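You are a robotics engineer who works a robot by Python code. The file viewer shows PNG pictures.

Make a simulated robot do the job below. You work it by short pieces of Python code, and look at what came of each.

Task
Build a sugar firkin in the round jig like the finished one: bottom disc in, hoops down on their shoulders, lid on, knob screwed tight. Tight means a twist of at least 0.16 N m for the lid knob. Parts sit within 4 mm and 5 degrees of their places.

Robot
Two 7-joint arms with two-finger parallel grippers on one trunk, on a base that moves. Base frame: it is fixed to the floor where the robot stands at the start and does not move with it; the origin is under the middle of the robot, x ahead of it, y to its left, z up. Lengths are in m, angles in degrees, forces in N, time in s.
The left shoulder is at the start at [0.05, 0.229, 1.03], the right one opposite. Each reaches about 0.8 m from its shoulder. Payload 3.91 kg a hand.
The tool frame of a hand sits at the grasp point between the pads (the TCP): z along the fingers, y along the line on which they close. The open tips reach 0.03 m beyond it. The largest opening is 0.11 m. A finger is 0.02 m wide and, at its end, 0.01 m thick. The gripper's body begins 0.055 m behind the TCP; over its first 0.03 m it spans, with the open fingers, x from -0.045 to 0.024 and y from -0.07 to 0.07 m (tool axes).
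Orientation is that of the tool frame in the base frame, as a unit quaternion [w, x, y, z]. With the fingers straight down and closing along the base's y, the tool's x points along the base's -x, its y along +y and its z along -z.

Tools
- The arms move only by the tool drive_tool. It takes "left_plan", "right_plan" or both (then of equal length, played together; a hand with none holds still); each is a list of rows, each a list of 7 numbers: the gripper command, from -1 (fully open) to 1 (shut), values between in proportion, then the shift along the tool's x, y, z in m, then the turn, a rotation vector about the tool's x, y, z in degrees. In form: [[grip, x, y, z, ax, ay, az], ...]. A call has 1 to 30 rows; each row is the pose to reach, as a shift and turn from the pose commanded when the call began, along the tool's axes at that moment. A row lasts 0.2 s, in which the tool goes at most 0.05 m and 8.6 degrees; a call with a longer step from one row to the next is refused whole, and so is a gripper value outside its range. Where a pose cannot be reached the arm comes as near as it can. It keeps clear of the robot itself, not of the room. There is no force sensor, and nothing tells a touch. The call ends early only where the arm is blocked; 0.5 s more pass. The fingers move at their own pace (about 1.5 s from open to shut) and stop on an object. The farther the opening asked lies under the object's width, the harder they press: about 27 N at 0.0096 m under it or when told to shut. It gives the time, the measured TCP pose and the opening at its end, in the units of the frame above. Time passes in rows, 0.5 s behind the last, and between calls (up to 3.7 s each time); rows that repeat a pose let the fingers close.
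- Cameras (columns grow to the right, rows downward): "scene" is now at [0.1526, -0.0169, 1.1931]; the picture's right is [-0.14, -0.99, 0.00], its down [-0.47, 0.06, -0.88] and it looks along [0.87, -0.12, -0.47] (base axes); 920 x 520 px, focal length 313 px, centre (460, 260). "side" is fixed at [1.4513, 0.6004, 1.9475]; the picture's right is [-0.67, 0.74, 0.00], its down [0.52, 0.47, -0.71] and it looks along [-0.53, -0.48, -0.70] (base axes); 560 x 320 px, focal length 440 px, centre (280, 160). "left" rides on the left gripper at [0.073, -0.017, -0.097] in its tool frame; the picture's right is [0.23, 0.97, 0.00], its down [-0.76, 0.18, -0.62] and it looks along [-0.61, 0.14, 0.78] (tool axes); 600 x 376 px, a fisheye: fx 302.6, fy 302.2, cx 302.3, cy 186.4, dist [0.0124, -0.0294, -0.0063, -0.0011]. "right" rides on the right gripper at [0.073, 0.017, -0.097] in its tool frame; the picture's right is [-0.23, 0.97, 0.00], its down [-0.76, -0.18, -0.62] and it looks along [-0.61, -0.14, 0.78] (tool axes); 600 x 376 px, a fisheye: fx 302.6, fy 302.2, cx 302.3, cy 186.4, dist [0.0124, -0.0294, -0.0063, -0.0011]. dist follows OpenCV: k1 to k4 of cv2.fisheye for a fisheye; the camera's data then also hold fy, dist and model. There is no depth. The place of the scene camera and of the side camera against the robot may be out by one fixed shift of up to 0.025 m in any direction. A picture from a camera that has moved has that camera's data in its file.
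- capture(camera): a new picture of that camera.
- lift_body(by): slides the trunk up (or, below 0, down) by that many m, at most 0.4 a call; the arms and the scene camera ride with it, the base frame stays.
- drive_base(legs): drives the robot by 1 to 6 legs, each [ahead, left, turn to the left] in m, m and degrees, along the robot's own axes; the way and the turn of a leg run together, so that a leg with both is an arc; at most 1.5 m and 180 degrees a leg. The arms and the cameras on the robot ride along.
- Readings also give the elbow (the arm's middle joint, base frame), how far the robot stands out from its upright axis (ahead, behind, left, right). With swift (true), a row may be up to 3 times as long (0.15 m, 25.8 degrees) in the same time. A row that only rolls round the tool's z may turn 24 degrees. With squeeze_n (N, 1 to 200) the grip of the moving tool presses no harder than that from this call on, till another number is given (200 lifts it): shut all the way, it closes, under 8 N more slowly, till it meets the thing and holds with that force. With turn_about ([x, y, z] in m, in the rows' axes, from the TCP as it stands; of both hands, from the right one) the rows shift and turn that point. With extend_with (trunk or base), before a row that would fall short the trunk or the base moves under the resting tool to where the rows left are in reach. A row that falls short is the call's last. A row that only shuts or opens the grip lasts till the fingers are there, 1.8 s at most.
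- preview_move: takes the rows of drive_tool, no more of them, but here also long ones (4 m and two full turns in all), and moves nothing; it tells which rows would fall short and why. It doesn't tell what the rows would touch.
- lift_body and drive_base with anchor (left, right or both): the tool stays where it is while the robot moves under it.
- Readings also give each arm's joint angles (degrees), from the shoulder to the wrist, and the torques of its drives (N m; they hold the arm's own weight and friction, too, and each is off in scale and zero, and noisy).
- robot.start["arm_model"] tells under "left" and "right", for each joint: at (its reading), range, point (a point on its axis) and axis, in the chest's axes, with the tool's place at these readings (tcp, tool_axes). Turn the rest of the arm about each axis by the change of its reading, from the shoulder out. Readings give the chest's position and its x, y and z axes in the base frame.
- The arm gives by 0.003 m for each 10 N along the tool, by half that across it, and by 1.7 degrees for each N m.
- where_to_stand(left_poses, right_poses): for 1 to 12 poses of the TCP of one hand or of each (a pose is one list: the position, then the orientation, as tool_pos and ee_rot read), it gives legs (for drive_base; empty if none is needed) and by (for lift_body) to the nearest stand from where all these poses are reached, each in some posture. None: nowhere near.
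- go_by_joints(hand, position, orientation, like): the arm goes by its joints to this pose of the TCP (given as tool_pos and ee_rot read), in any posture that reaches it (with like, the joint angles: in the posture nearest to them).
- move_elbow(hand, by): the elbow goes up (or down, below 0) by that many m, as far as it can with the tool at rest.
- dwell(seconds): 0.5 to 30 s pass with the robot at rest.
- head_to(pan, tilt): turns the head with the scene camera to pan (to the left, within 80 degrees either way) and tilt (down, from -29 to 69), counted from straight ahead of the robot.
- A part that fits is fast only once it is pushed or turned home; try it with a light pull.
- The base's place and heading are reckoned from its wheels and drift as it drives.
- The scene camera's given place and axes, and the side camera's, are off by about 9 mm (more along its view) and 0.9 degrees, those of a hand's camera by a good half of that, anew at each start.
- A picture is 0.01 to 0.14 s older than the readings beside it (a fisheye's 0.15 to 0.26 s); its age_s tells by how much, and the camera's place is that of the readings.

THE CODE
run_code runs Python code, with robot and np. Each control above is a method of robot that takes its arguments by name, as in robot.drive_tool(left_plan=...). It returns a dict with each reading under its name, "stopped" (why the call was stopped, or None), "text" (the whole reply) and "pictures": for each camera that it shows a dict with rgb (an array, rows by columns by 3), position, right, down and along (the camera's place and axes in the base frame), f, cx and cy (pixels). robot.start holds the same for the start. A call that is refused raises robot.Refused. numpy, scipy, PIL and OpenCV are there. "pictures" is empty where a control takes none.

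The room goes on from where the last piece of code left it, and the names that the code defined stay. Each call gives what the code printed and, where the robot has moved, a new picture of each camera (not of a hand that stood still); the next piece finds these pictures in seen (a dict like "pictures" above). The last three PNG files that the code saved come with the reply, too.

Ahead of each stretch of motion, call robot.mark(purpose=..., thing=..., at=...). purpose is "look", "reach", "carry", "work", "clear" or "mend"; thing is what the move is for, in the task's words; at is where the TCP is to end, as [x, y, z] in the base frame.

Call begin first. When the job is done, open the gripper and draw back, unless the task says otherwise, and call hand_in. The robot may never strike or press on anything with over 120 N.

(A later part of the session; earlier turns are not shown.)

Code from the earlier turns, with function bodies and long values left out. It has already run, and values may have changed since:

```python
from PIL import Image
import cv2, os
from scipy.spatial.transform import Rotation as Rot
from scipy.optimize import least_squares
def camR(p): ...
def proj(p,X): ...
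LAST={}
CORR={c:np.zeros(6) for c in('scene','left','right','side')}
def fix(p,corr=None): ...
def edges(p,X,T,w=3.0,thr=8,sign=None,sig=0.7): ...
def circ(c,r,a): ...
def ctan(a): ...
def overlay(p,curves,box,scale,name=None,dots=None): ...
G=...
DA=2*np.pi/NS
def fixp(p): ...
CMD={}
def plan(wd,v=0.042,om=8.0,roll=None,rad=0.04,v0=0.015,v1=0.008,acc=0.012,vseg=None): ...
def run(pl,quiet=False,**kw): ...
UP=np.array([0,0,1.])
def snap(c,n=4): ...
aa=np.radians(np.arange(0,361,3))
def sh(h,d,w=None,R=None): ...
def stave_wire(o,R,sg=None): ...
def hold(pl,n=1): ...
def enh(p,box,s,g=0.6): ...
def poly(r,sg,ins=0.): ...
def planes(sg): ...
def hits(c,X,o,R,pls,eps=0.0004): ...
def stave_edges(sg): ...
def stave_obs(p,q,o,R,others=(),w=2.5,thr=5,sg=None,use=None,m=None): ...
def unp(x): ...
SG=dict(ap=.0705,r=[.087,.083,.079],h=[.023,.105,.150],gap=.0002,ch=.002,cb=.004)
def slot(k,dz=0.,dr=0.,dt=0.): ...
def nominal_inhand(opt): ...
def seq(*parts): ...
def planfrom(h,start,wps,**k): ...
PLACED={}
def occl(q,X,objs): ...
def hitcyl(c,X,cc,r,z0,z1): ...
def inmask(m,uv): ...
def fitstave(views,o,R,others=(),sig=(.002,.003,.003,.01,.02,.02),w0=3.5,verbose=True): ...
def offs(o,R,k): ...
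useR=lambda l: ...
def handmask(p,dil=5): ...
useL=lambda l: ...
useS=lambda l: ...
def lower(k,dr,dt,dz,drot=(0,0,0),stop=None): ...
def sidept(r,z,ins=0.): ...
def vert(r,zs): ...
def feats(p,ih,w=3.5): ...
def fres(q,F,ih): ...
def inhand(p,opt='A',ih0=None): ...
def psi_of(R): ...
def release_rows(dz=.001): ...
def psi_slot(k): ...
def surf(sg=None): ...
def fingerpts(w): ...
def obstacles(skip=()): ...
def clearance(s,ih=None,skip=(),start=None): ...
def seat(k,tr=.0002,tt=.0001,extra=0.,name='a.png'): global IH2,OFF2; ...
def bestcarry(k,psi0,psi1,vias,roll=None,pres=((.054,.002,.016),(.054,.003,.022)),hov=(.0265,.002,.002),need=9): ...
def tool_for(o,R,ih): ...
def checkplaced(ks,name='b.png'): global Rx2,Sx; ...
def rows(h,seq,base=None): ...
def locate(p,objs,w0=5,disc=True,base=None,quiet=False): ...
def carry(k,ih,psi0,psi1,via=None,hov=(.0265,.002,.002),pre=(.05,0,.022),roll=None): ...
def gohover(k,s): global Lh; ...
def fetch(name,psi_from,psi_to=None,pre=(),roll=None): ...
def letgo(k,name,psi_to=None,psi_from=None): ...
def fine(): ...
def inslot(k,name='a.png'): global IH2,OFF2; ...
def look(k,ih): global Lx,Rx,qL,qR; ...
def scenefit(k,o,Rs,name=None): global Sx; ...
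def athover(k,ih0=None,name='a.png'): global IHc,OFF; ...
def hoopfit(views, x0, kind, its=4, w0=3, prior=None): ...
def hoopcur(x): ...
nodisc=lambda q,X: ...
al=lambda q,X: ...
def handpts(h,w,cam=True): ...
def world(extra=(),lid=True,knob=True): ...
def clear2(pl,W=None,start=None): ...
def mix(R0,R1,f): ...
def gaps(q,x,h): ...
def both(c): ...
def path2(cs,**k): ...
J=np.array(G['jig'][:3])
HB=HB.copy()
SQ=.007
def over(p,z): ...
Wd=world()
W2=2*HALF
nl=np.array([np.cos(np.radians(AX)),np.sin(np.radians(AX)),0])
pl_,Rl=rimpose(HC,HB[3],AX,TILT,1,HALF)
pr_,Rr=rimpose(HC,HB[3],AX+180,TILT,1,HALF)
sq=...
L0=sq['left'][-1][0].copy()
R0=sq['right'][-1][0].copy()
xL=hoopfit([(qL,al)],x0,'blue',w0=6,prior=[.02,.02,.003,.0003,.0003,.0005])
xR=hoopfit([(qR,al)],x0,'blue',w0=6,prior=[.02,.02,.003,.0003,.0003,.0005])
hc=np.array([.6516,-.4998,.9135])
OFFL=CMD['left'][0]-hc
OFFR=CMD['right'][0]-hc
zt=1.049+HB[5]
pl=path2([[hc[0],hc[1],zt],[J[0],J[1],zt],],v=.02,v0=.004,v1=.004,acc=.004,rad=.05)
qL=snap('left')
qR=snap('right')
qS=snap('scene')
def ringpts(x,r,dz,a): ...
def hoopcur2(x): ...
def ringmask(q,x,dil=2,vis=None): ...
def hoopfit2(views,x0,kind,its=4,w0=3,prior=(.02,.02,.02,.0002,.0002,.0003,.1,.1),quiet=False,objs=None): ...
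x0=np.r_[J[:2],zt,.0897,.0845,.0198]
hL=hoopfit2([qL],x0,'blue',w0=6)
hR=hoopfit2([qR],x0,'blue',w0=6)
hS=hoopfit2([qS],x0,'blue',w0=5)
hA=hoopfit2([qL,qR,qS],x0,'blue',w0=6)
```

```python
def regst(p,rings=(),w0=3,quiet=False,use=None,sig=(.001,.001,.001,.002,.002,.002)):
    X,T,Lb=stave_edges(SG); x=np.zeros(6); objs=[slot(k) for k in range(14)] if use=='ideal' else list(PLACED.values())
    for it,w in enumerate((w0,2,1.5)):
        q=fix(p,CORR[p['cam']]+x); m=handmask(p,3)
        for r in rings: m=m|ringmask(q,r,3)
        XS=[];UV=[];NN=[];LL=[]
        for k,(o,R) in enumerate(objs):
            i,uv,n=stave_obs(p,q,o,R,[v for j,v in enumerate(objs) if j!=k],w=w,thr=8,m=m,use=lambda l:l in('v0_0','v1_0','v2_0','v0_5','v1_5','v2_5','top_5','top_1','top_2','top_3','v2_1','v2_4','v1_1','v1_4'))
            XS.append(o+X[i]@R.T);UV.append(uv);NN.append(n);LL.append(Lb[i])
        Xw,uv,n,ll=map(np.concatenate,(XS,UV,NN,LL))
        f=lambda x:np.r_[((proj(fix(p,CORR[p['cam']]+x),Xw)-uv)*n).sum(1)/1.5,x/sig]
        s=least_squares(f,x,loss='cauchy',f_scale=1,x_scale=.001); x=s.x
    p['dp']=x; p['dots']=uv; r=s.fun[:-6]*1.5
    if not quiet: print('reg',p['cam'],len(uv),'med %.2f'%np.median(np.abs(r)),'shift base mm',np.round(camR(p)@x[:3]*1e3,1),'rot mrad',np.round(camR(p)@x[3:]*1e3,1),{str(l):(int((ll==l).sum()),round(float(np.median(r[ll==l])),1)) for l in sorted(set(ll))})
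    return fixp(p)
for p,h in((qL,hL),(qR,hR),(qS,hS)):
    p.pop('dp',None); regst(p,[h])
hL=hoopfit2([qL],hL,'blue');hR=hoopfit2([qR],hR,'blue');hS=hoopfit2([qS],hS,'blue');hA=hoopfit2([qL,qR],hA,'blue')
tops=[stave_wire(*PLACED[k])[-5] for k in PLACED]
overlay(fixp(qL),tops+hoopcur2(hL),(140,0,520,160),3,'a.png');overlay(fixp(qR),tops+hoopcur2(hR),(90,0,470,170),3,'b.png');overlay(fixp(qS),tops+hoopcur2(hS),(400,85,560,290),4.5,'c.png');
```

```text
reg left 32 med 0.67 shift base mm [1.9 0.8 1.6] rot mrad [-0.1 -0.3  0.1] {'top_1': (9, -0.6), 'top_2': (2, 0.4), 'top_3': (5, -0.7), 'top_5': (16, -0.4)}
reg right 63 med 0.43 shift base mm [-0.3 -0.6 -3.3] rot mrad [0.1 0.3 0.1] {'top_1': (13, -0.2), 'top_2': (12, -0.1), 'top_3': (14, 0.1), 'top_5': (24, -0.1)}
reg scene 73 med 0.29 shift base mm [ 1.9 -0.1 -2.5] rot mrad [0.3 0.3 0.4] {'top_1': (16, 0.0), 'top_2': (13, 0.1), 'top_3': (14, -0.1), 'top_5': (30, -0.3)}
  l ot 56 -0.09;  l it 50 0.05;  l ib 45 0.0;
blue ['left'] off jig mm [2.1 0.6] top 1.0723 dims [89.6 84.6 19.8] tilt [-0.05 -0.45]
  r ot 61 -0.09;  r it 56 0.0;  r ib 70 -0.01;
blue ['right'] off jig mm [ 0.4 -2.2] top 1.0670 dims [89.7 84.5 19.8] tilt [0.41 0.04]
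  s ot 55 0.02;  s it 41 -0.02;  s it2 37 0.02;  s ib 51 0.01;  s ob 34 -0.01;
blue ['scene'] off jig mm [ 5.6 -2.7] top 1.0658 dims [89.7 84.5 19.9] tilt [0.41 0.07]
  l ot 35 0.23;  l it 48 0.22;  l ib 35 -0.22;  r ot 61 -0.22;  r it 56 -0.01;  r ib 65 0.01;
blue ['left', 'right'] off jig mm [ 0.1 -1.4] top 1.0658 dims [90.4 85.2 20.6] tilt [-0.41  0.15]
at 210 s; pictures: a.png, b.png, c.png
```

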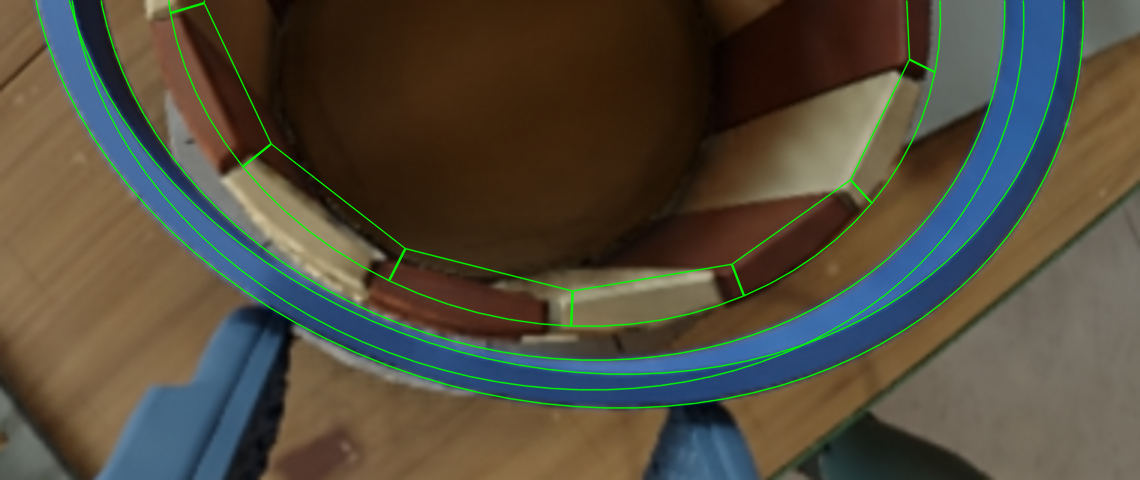

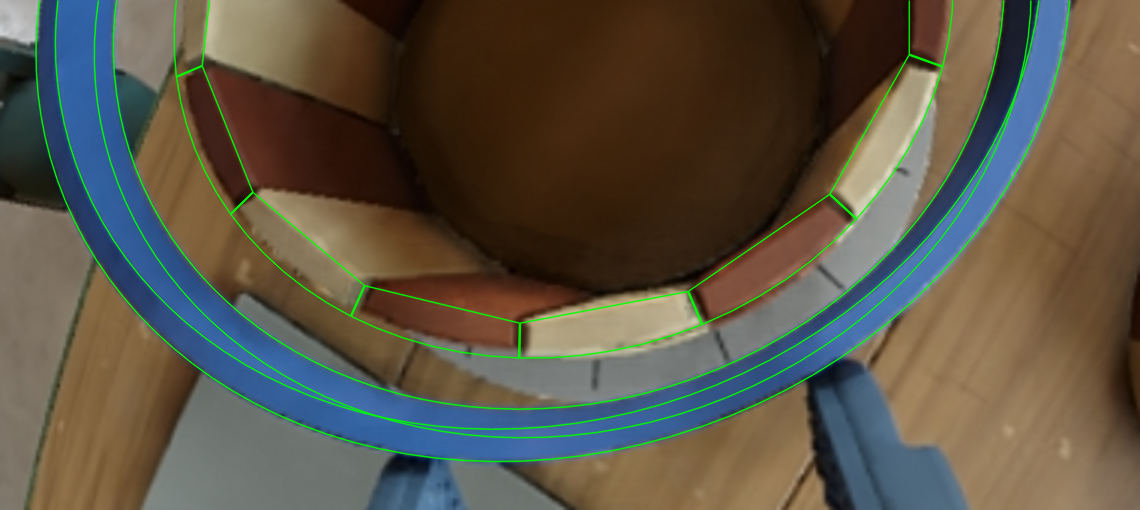

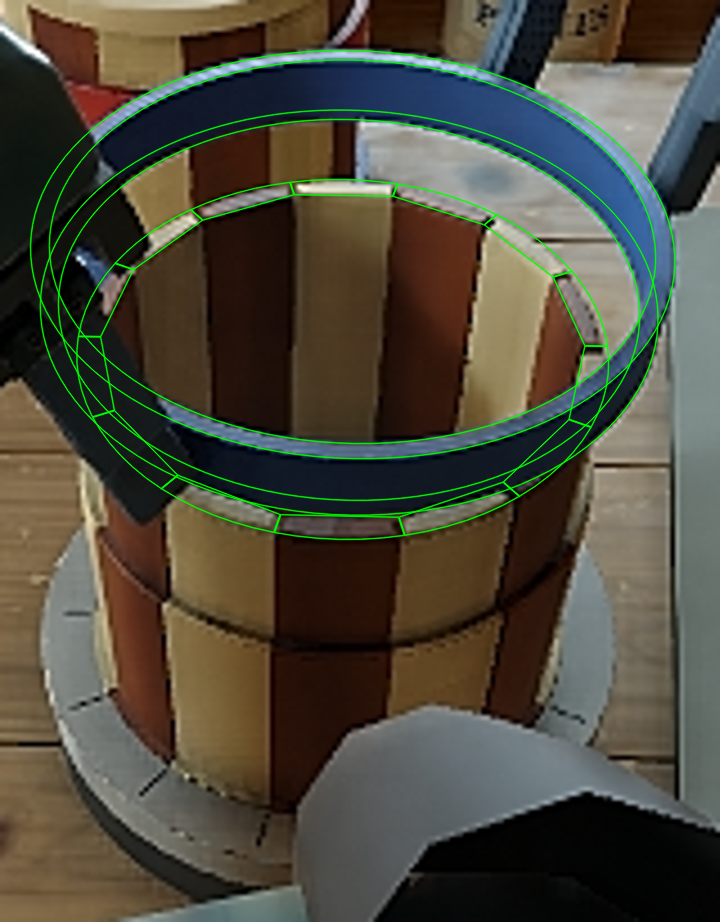

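```python
ZT=J[2]-.020+.150; RI=SG['ap']/np.cos(DA/2)
def seams(q,ztop=ZT,zin=(.93,1.026),zout=((.912,.980,.083),(.993,1.026,.079)),top=True):
    C=q['position']; X=[];T=[];S=[];Lb=[]
    def inside(P):   # ray leaves through the top opening
        s=(ztop-P[2])/(C[2]-P[2]); return C[2]>ztop and np.hypot(*(P+s*(C-P)-J)[:2])<SG['ap']-.003
    for k in range(14):
        a=G['phi'][0]+(k+.5)*DA; n=np.array([np.cos(a),np.sin(a),0]); t=np.array([-n[1],n[0],0]); s=1 if k%2 else -1   # brighter toward +t when k odd
        P0=np.r_[J[:2],0]; D=C-(P0+RI*n+ztop*UP); fc=D@n/np.linalg.norm(D)
        if zin and fc<-.15:
            for z in np.linspace(*zin,10):
                P=P0+RI*n+z*UP
                if inside(P-.002*n): X.append(P);T.append(UP);S.append(s*t);Lb.append('in')
        for z0,z1,r in zout:
            for z in np.linspace(z0,z1,int((z1-z0)/.009)+1):
                P=P0+r*n+z*UP
                if (C-P)@n/np.linalg.norm(C-P)>.2: X.append(P);T.append(UP);S.append(s*t);Lb.append('out')
        if top:
            for r in(.0738,.0755): X.append(P0+r*n+ztop*UP);T.append(n);S.append(s*t);Lb.append('rad')
            a2=a-DA/2; n2=np.array([np.cos(a2),np.sin(a2),0]); t2=np.array([-n2[1],n2[0],0])
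            for f in(-.01,-.005,0,.005,.01): X.append(P0+SG['ap']*n2+f*t2+ztop*UP);T.append(t2);S.append(0*t);Lb.append('ti')
    return np.array(X),np.array(T,float),np.array(S),np.array(Lb)
def regs(p,rings=(),w0=9,quiet=False,sig=(.002,.002,.002,.003,.003,.003),masks=None,**k):
    x=np.zeros(6)
    for it,w in enumerate((w0,4,2.5,2)):
        q=fix(p,CORR[p['cam']]+x); m=handmask(p,3)
        for r in rings: m=m|ringmask(q,r,3)
        if masks is not None: m=m|masks
        X,T,S,Lb=seams(q,**k); u=proj(q,X); uvp,n,okp=edges(q,X,T,w,6,1); uvm,_,okm=edges(q,X,T,w,6,-1); uv0,_,ok0=edges(q,X,T,w,6)
        sg=np.sign(((proj(q,X+1e-4*S)-u)*n).sum(1))*(np.abs(S).sum(1)>0)
        uv=np.where(sg[:,None]>0,uvp,np.where(sg[:,None]<0,uvm,uv0)); ok=np.where(sg>0,okp,np.where(sg<0,okm,ok0&(it>0)))&~inmask(m,uv)&~inmask(m,u)&((X-q['position'])@q['along']>.02)
        X,uv,n,ll=X[ok],uv[ok],n[ok],Lb[ok]; mmpx=np.linalg.norm(X-q['position'],axis=1)/q['f']; wt=np.hypot(.4,.0005/mmpx)*np.where(ll=='in',2,1.5)
        f=lambda x:np.r_[((proj(fix(p,CORR[p['cam']]+x),X)-uv)*n).sum(1)/wt,x/sig]
        s=least_squares(f,x,loss='cauchy',f_scale=3 if it==0 else 1,x_scale=.001); x=s.x
    p['dp']=x; p['dots']=uv; r=s.fun[:-6]*wt
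    if not quiet: print('reg',p['cam'],len(uv),'med %.2f'%np.median(np.abs(r)),'shift base mm',np.round(camR(p)@x[:3]*1e3,1),'rot mrad',np.round(camR(p)@x[3:]*1e3,1),{str(l):(int((ll==l).sum()),round(float(np.median(r[ll==l])),1)) for l in sorted(set(ll))})
    return fixp(p)
for p,h in((qL,hL),(qR,hR),(qS,hS)):
    p.pop('dp',None); h=hoopfit2([p],x0,'blue',w0=6,quiet=True); regs(p,[h],w0=9 if p['cam']!='scene' else 3)
hL=hoopfit2([qL],hL,'blue',w0=8);hR=hoopfit2([qR],hR,'blue',w0=8);hS=hoopfit2([qS],hS,'blue')
tops=[stave_wire(*slot(k))[-5] for k in range(14)]
overlay(fixp(qL),tops+hoopcur2(hL),(140,0,520,160),3,'a.png',qL['dots']);overlay(fixp(qR),tops+hoopcur2(hR),(90,0,470,170),3,'b.png',qR['dots']);overlay(fixp(qS),tops+hoopcur2(hS),(400,85,560,290),4.5,'c.png',qS['dots']);
```

```text
blue ['left'] off jig mm [ 0.2 -0.1] top 1.0706 dims [89.7 84.6 19.8] tilt [-0.05 -0.41]
reg left 63 med 0.27 shift base mm [ 1.3 -3.5 -2.6] rot mrad [0.6 0.2 0.5] {'in': (27, 0.2), 'rad': (4, 0.1), 'ti': (32, 0.1)}
blue ['right'] off jig mm [ 0.7 -1.6] top 1.0703 dims [89.7 84.5 19.8] tilt [0.4  0.03]
reg right 63 med 0.58 shift base mm [-0.  -1.4 -5.5] rot mrad [-1.   0.8  4.3] {'in': (30, 0.4), 'rad': (6, 0.0), 'ti': (27, 0.1)}
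blue ['scene'] off jig mm [ 3.6 -2.8] top 1.0685 dims [89.7 84.5 19.8] tilt [0.39 0.07]
reg scene 99 med 0.21 shift base mm [-0.2 -0.2 -1.6] rot mrad [-3.5  1.4  5.7] {'in': (31, -0.0), 'out': (38, -0.0), 'rad': (8, 0.2), 'ti': (22, 0.0)}
  l ot 56 0.0;  l it 56 0.05;  l ib 30 -0.26;
blue ['left'] off jig mm [0.  0.8] top 1.0762 dims [84.5 84.6 27. ] tilt [-0.58 -1.44]
  r ot 61 -0.04;  r it 55 0.04;  r ib 70 -0.01;
blue ['right'] off jig mm [ 0.4 -3.4] top 1.0648 dims [89.7 84.5 19.8] tilt [0.37 0.03]
  s ot 55 0.05;  s it 41 -0.02;  s it2 37 0.01;  s ib 51 0.01;  s ob 35 -0.03;
blue ['scene'] off jig mm [ 3.9 -2.1] top 1.0665 dims [89.7 84.5 19.9] tilt [0.17 0.1 ]
at 210 s; pictures: a.png, b.png, c.png
```

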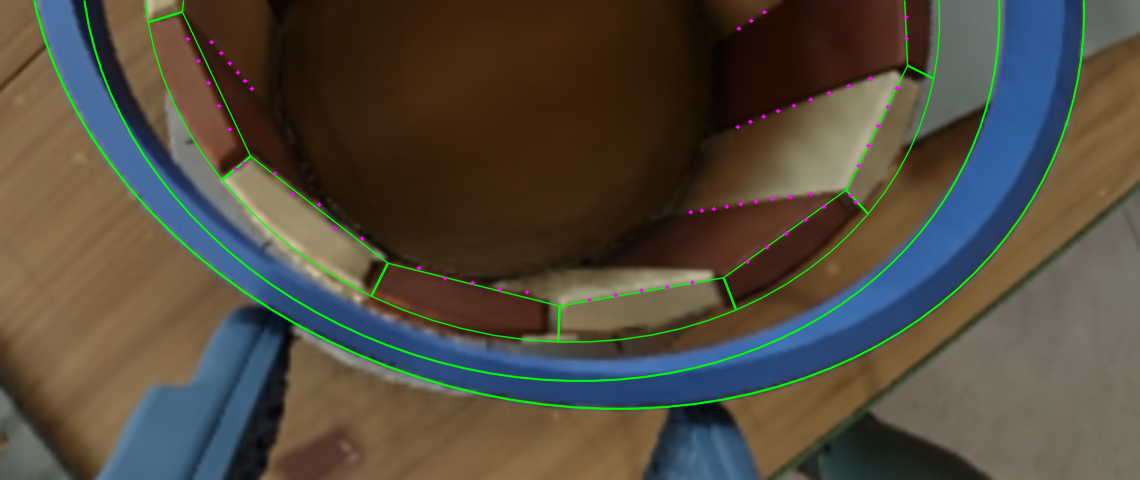

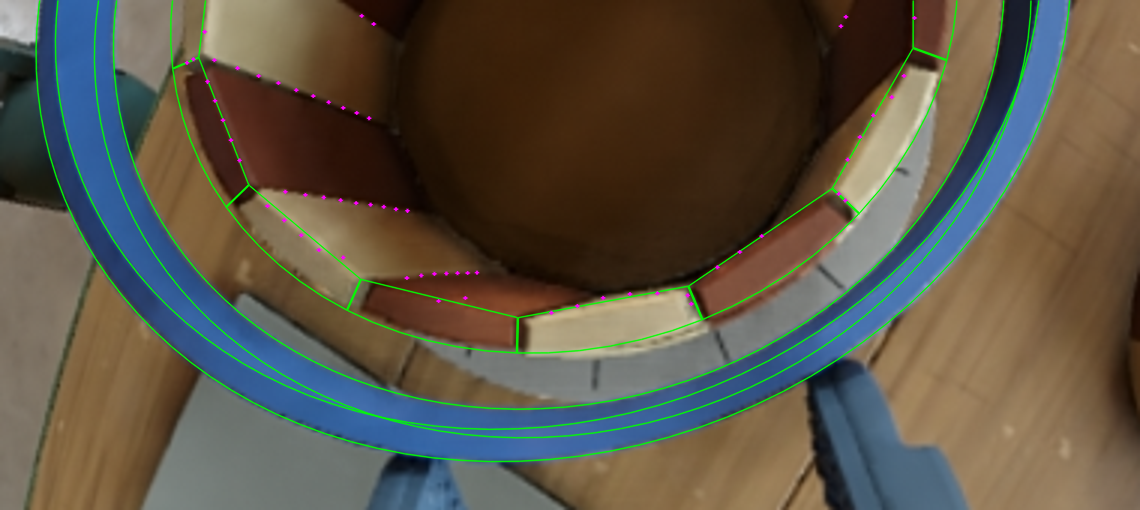

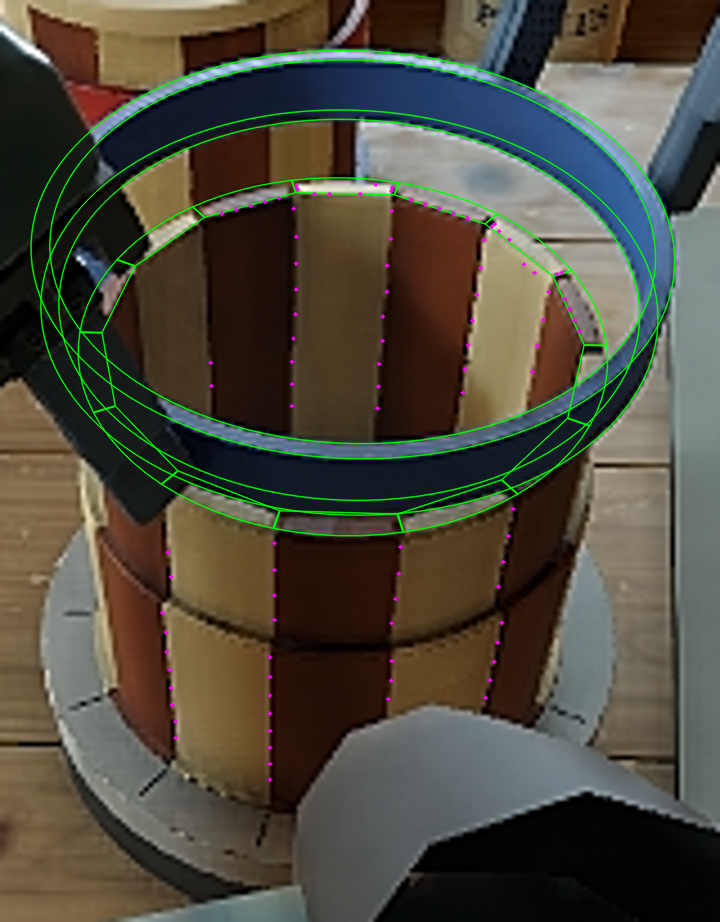

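```python
cc=CMD['right'][0]-OFFR; print(cc)
c1=cc+[-.0013,.003,-.008]; c2=c1.copy(); c2[2]=cc[2]-.052
pl=path2([c1,c2],v=.014,v0=.004,v1=.004,acc=.004,rad=.004)
print(len(pl['left'])); c=clear2(pl)
run(hold(pl,2))
qL=snap('left');qR=snap('right');qS=snap('scene')
def moved(p,h):   # hoop pose seen under dp=0 -> under dp
    q0=fix(p,CORR[p['cam']]); q1=fixp(p); M=camR(q1)@camR(q0).T; h=h.copy()
    h[:3]=q1['position']+M@(h[:3]-q0['position']); h[6:]=Rot.from_matrix(M@Rot.from_rotvec([*h[6:],0]).as_matrix()).as_rotvec()[:2]; return h
def measure(ps,x0,kind,extra=(),**k):
    out=[]
    for p in ps:
        p.pop('dp',None); h=hoopfit2([p],x0,kind,w0=5,quiet=True,objs=[slot(k) for k in range(14)]); regs(p,[h,*extra],w0=9 if p['cam']!='scene' else 3,**k); h=moved(p,h)
        print('   ==>',p['cam'],'off mm',np.round((h[:2]-J[:2])*1e3,1),'top %.4f'%h[2],'tilt',np.round(np.degrees(h[6:]),2)); out.append(h)
    return out
x0=np.r_[J[:2]+[-.001,.002],c2[2]+.001,.0897,.0845,.0198]
qS['boxes']=[(300,40,440,235)]
hL,hR,hS=measure([qL,qR,qS],x0,'blue')
overlay(fixp(qL),tops+hoopcur2(hL),(140,0,520,160),3,'a.png',qL['dots']);overlay(fixp(qR),tops+hoopcur2(hR),(90,0,470,170),3,'b.png',qR['dots']);overlay(fixp(qS),tops+hoopcur2(hS),(400,85,560,290),4.5,'c.png',qS['dots']);
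```

```text
[ 0.7214 -0.2419  1.0687]
6
left [26 19  9  8  8  8]
right [23 15  4  2  2  3]
between [75 75 75 75 75 75]
left t 212.1 pos [ 0.6717 -0.1483  1.0341] err mm [-2.5  3.6 -0.7] rot [1.08 0.67 0.2 ] w 0.0601 q [ 98  41 -97 126 -98  68  36]
right t 212.1 pos [ 0.7686 -0.3328  1.0337] err mm [ 2.3 -7.8  0.2] rot [-0.96 -0.56 -0.22] w 0.0599 q [  99   28 -104   76  -59   80  -83]
snap left 151 cam-tool vs cmd mm [-2.1  4.2 -0.5] deg [1.26 0.69 0.11] spread [0. 0. 0.]
snap right 152 cam-tool vs cmd mm [ 3.6 -6.   0.6] deg [-0.92 -0.59 -0.13] spread [0. 0. 0.]
blue ['left'] off jig mm [-0.4  2.4] top 1.0177 dims [89.7 84.5 19.8] tilt [0.92 0.27]
reg left 44 med 0.41 shift base mm [ 0.4 -1.   0.3] rot mrad [ 1.1 -0.6  5.1] {'in': (25, -0.0), 'rad': (5, 0.4), 'ti': (14, -0.0)}
   ==> left off mm [0.4 1.7] top 1.0180 tilt [0.98 0.24]
blue ['right'] off jig mm [-0.1  2.4] top 1.0170 dims [89.7 84.4 19.8] tilt [ 0.03 -1.35]
reg right 50 med 0.57 shift base mm [-1.8 -1.3 -2.1] rot mrad [-0.8 -0.4  0.5] {'in': (33, 0.0), 'rad': (3, 0.7), 'ti': (14, 0.6)}
   ==> right off mm [-1.9  0.9] top 1.0149 tilt [-0.01 -1.37]
blue ['scene'] off jig mm [-6.   4.7] top 1.0244 dims [89.7 84.5 19.9] tilt [1.81 0.65]
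reg scene 75 med 0.19 shift base mm [ 0.4  0.1 -0. ] rot mrad [-3.4  0.2  3.9] {'in': (32, -0.0), 'out': (18, -0.0), 'rad': (6, 0.9), 'ti': (19, 0.0)}
   ==> scene off mm [-5.4  5. ] top 1.0246 tilt [1.61 0.66]
at 212 s; pictures: scene, right, left, side, a.png, b.png, c.png
```

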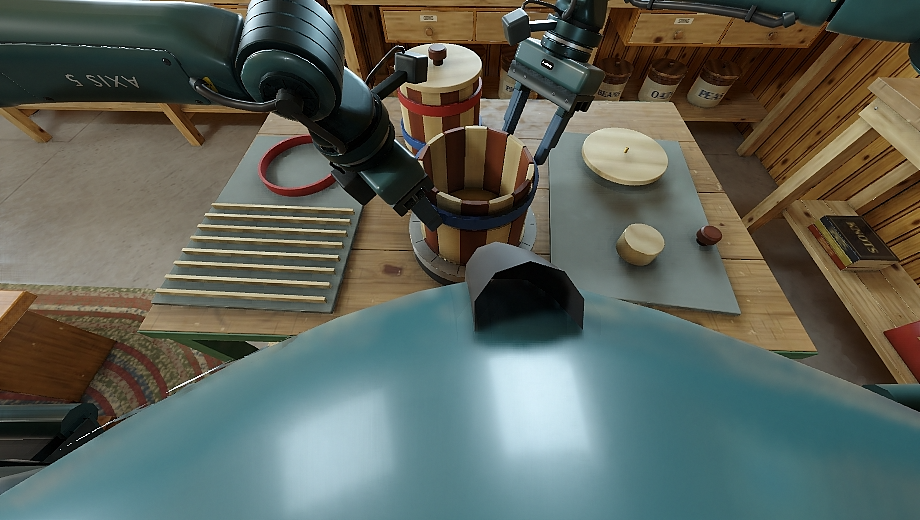

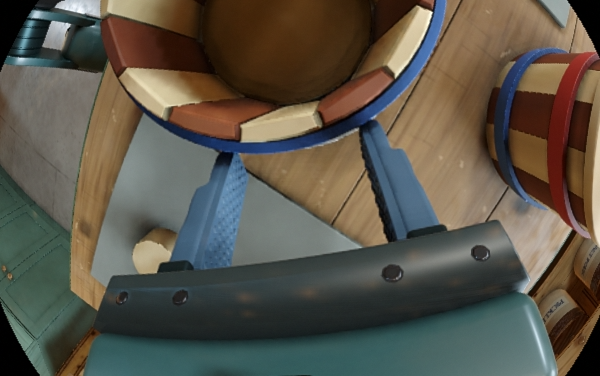

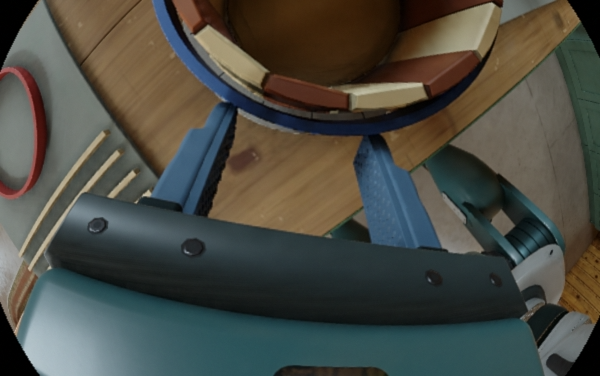

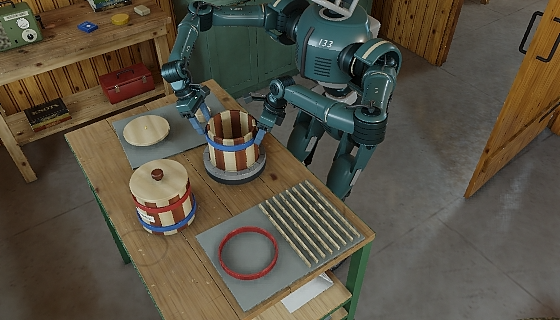

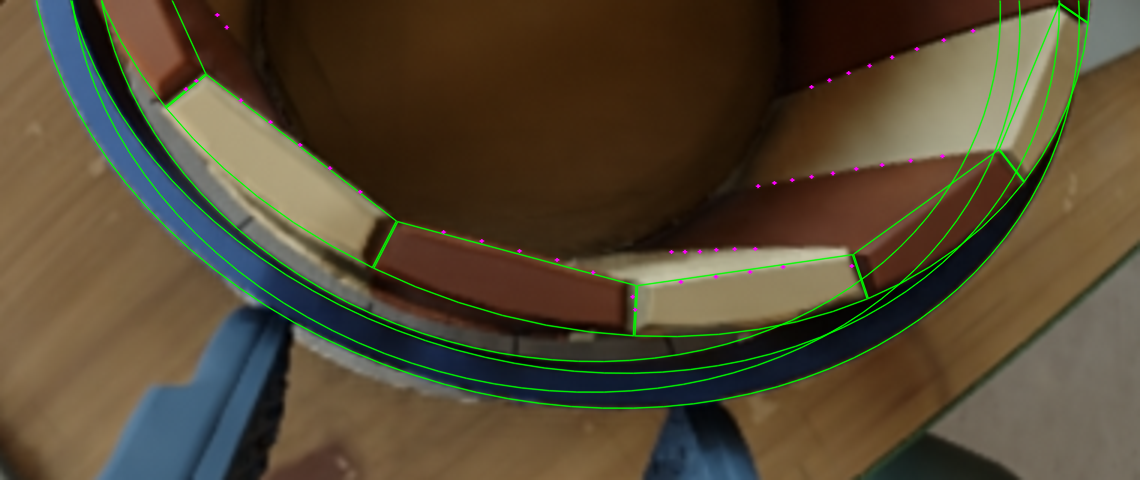

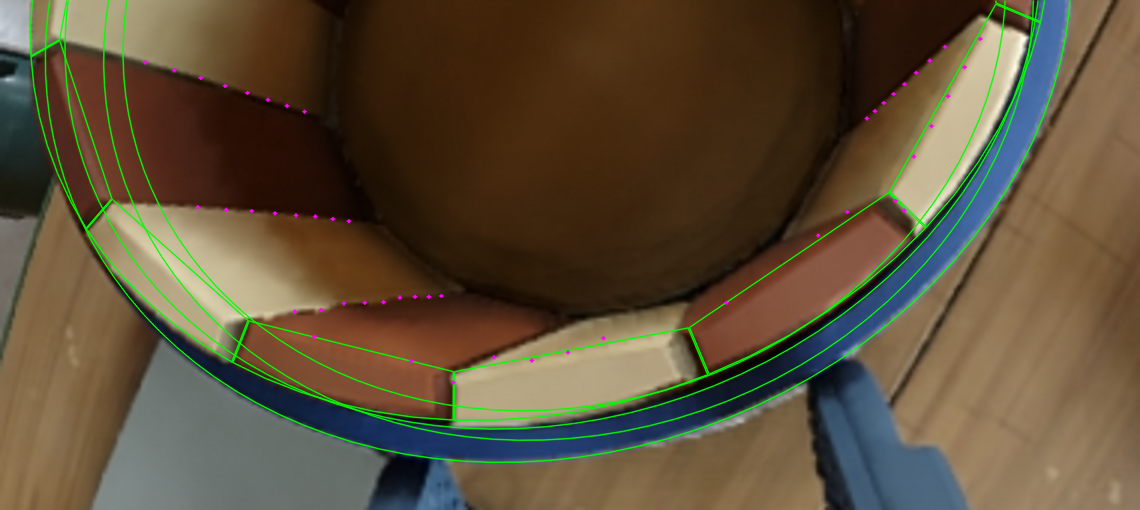

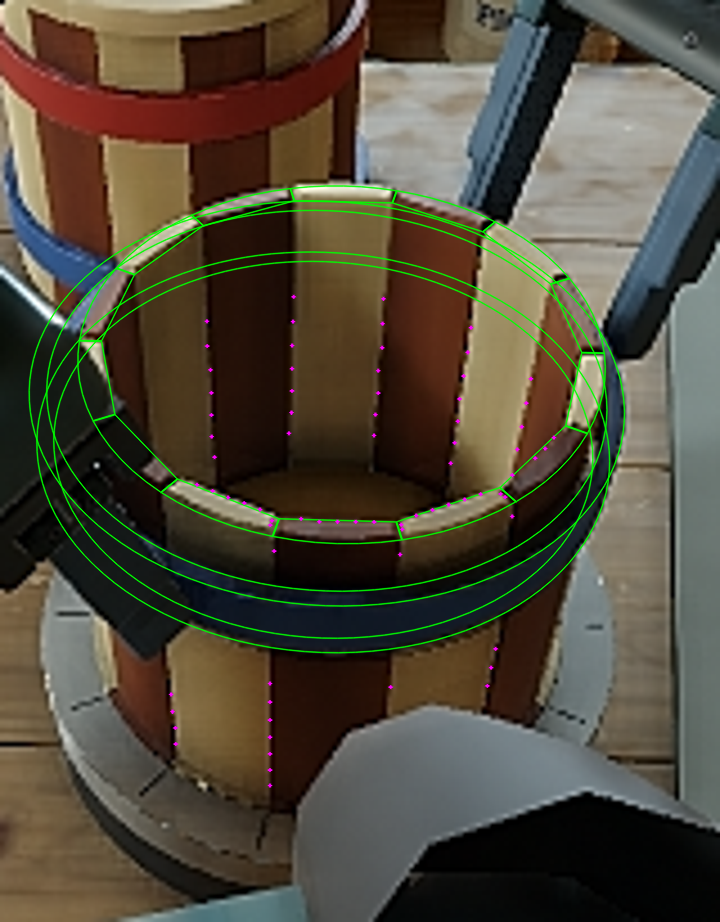

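```python
qL0,qR0=qL,qR
cc=CMD['right'][0]-OFFR
c1=cc+[.0007,-.0013,-.003]; c2=c1.copy(); c2[2]=cc[2]-.026
pl=path2([c1,c2],v=.005,v0=.003,v1=.004,acc=.004,rad=.002)
print(len(pl['left']))
run(hold(pl,1))
print(LAST['left_joint torques'],LAST['right_joint torques'])
qL=snap('left');qR=snap('right');qS=snap('scene')
Image.fromarray(np.vstack([np.hstack([a['rgb'][:200],b['rgb'][:200]]) for a,b in((qL0,qR0),(qL,qR))])).save('a.png')
overlay(fixp(qS),[],(400,85,560,290),4.5,'c.png');
```

```text
6
left t 213.7 pos [ 0.6737 -0.1502  1.0081] err mm [-1.2  3.  -0.7] rot [1.08 0.67 0.2 ] w 0.0601 q [  95   40  -99  126 -102   66   37]
right t 213.7 pos [ 0.7704 -0.3329  1.0073] err mm [ 3.4 -6.6 -0.2] rot [-0.9  -0.46 -0.21] w 0.0599 q [  97   28 -104   76  -60   78  -84]
[13.11, -1.85, 10.47, -1.34, -1.67, -2.59, -0.1] [13.42, -5.33, 8.64, 4.98, 3.19, -0.68, 0.23]
snap left 154 cam-tool vs cmd mm [-2.8  2.4 -0.8] deg [1.18 0.7  0.23] spread [0. 0. 0.]
snap right 155 cam-tool vs cmd mm [ 3.7 -6.9  0.6] deg [-0.96 -0.56 -0.09] spread [0. 0. 0.]
at 214 s; pictures: scene, right, left, side, a.png, c.png
```

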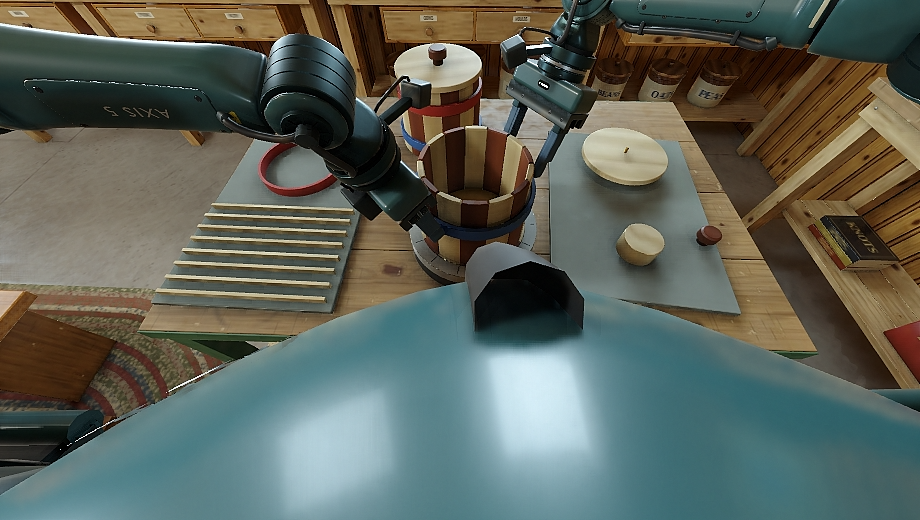

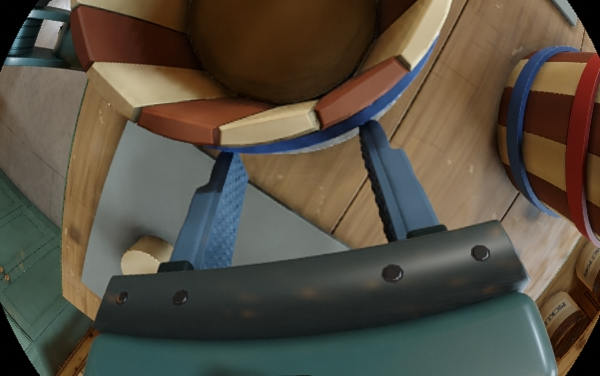

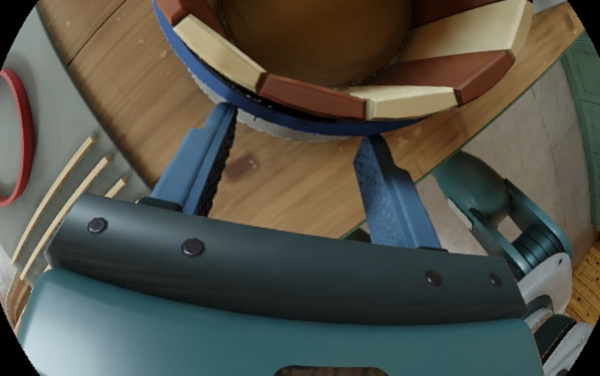

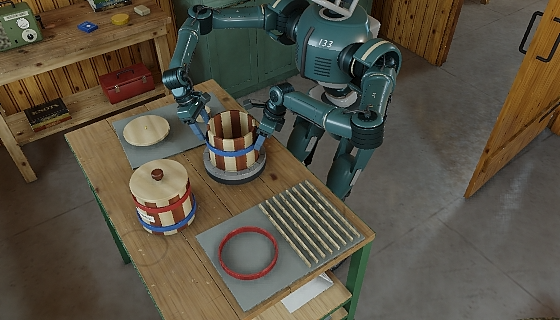

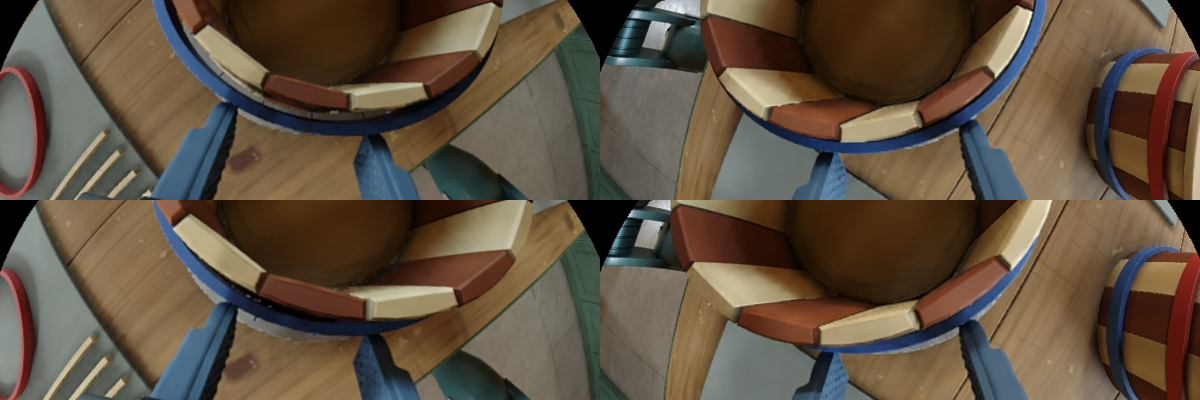

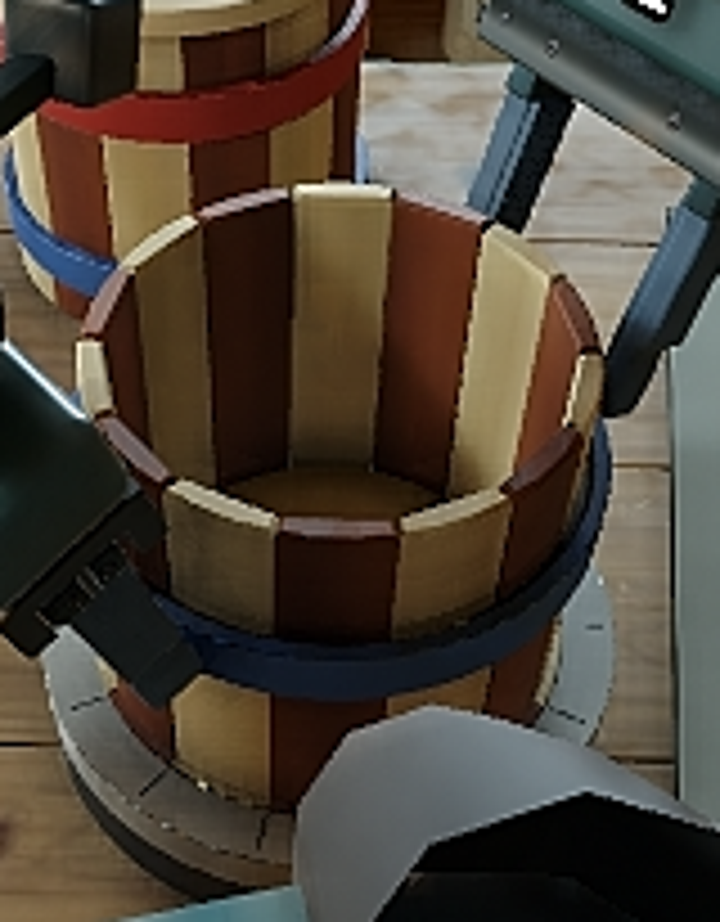

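```python
cc=CMD['right'][0]-OFFR; c2=cc.copy(); c2[2]=.9252
pl=path2([c2],v=.012,v0=.004,v1=.002,acc=.003)
print(len(pl['left']),cc); c=clear2(pl)
run(hold(pl,1))
print(LAST['left_joint torques'],LAST['right_joint torques'])
qL=snap('left');qR=snap('right');qS=snap('scene')
overlay(fixp(qS),hoopcur2(np.r_[J[:2],.9248,.0897,.0845,.0198]),(400,85,560,290),4.5,'c.png');
```

```text
8 [ 0.7208 -0.2402  0.9907]
left [2 2 3 3 2 3 2 3]
right [0 0 2 2 2 2 0 2]
between [75 75 75 75 75 75 75 75]
left t 215.9 pos [ 0.6727 -0.1491  0.9417] err mm [-2.2  4.1 -1.5] rot [1.08 0.67 0.2 ] w 0.0601 q [  88   39 -105  124 -114   61   39]
right t 215.9 pos [ 0.7687 -0.3318  0.9431] err mm [ 1.7 -5.5  1.2] rot [-0.79 -0.53 -0.13] w 0.0599 q [  91   26 -107   74  -63   72  -87]
[13.08, -2.42, 10.82, 0.14, -1.58, -2.37, -0.11] [13.73, -5.98, 8.57, 5.07, 2.95, -0.55, 0.17]
snap left 157 cam-tool vs cmd mm [-2.2  3.8 -1.5] deg [1.15 0.73 0.33] spread [0. 0. 0.]
snap right 158 cam-tool vs cmd mm [ 3.2 -6.2  0.5] deg [-0.9  -0.62 -0.04] spread [0. 0. 0.]
at 216 s; pictures: scene, right, left, side, c.png
```

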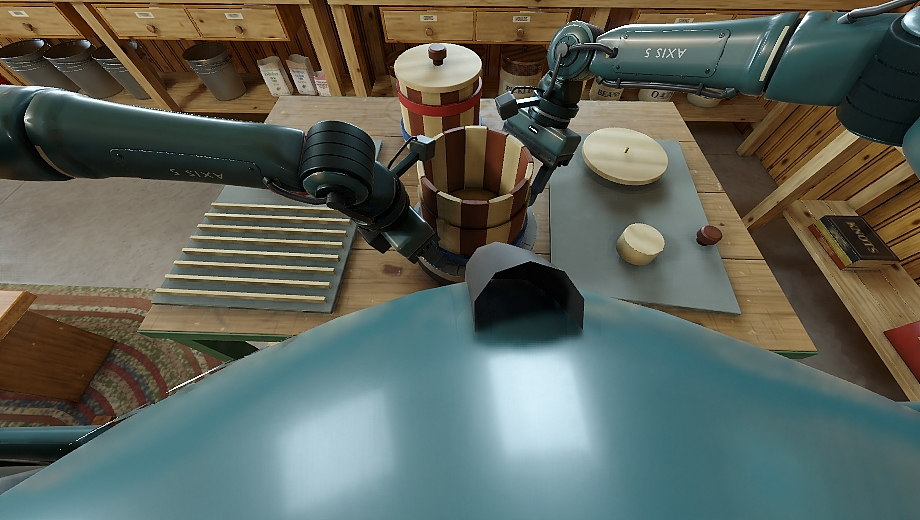

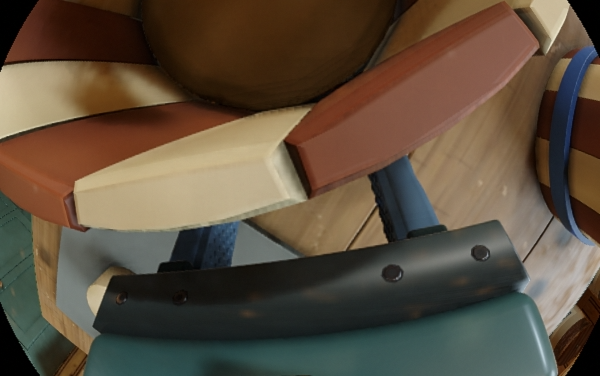

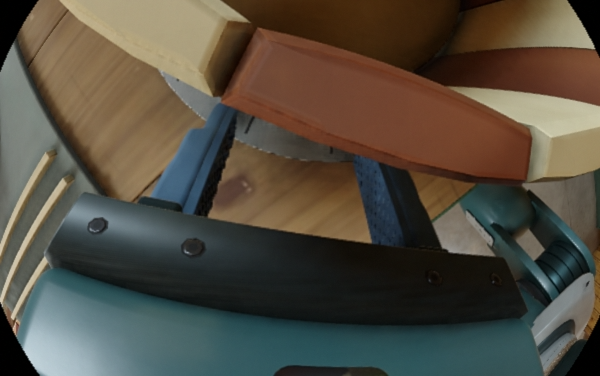

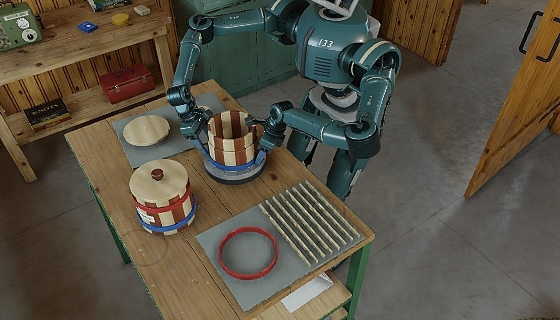

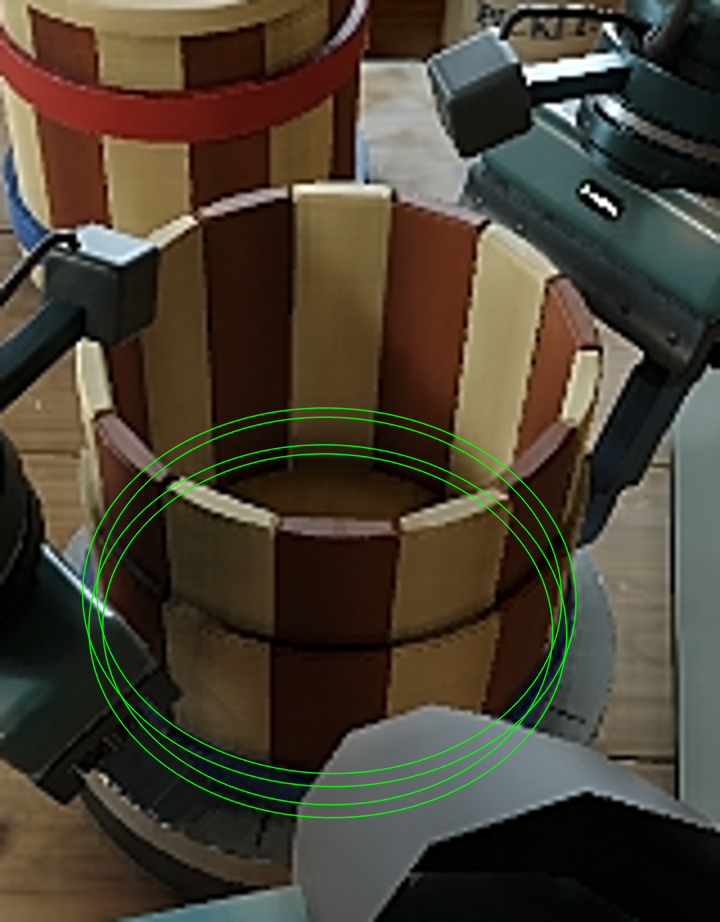

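```python
qS=snap('scene',8); qS['boxes']=[(300,130,438,275),(500,90,600,180)]
hb=np.r_[J[:2],.9248,.0897,.0845,.0198,0,0]
regs(qS,[hb],w0=3)
im=qS['rgb'].astype(float); g=dict(fixp(qS),rgb=(255*(im/255)**.55).astype(np.uint8))
overlay(g,hoopcur2(hb)[:1]+hoopcur2(hb)[2:3]+[circ(J,.1078,aa)],(405,190,545,290),8,'a.png')
overlay(g,[],(405,190,545,290),8,'b.png')
qD=snap('side',8); 
g=dict(fixp(qD),rgb=(255*(qD['rgb']/255)**.7).astype(np.uint8))
overlay(g,hoopcur2(hb)[:1]+hoopcur2(hb)[2:3]+[circ(J,.1078,aa),circ([J[0],J[1],ZT],.079,aa)],(190,100,280,190),10,'c.png');
```

```text
reg scene 75 med 0.25 shift base mm [ 1.4 -0.3  0.1] rot mrad [0.2 3.6 1.1] {'in': (23, 0.2), 'out': (22, -0.1), 'rad': (10, -0.5), 'ti': (20, 0.3)}
at 216 s; pictures: a.png, b.png, c.png
```

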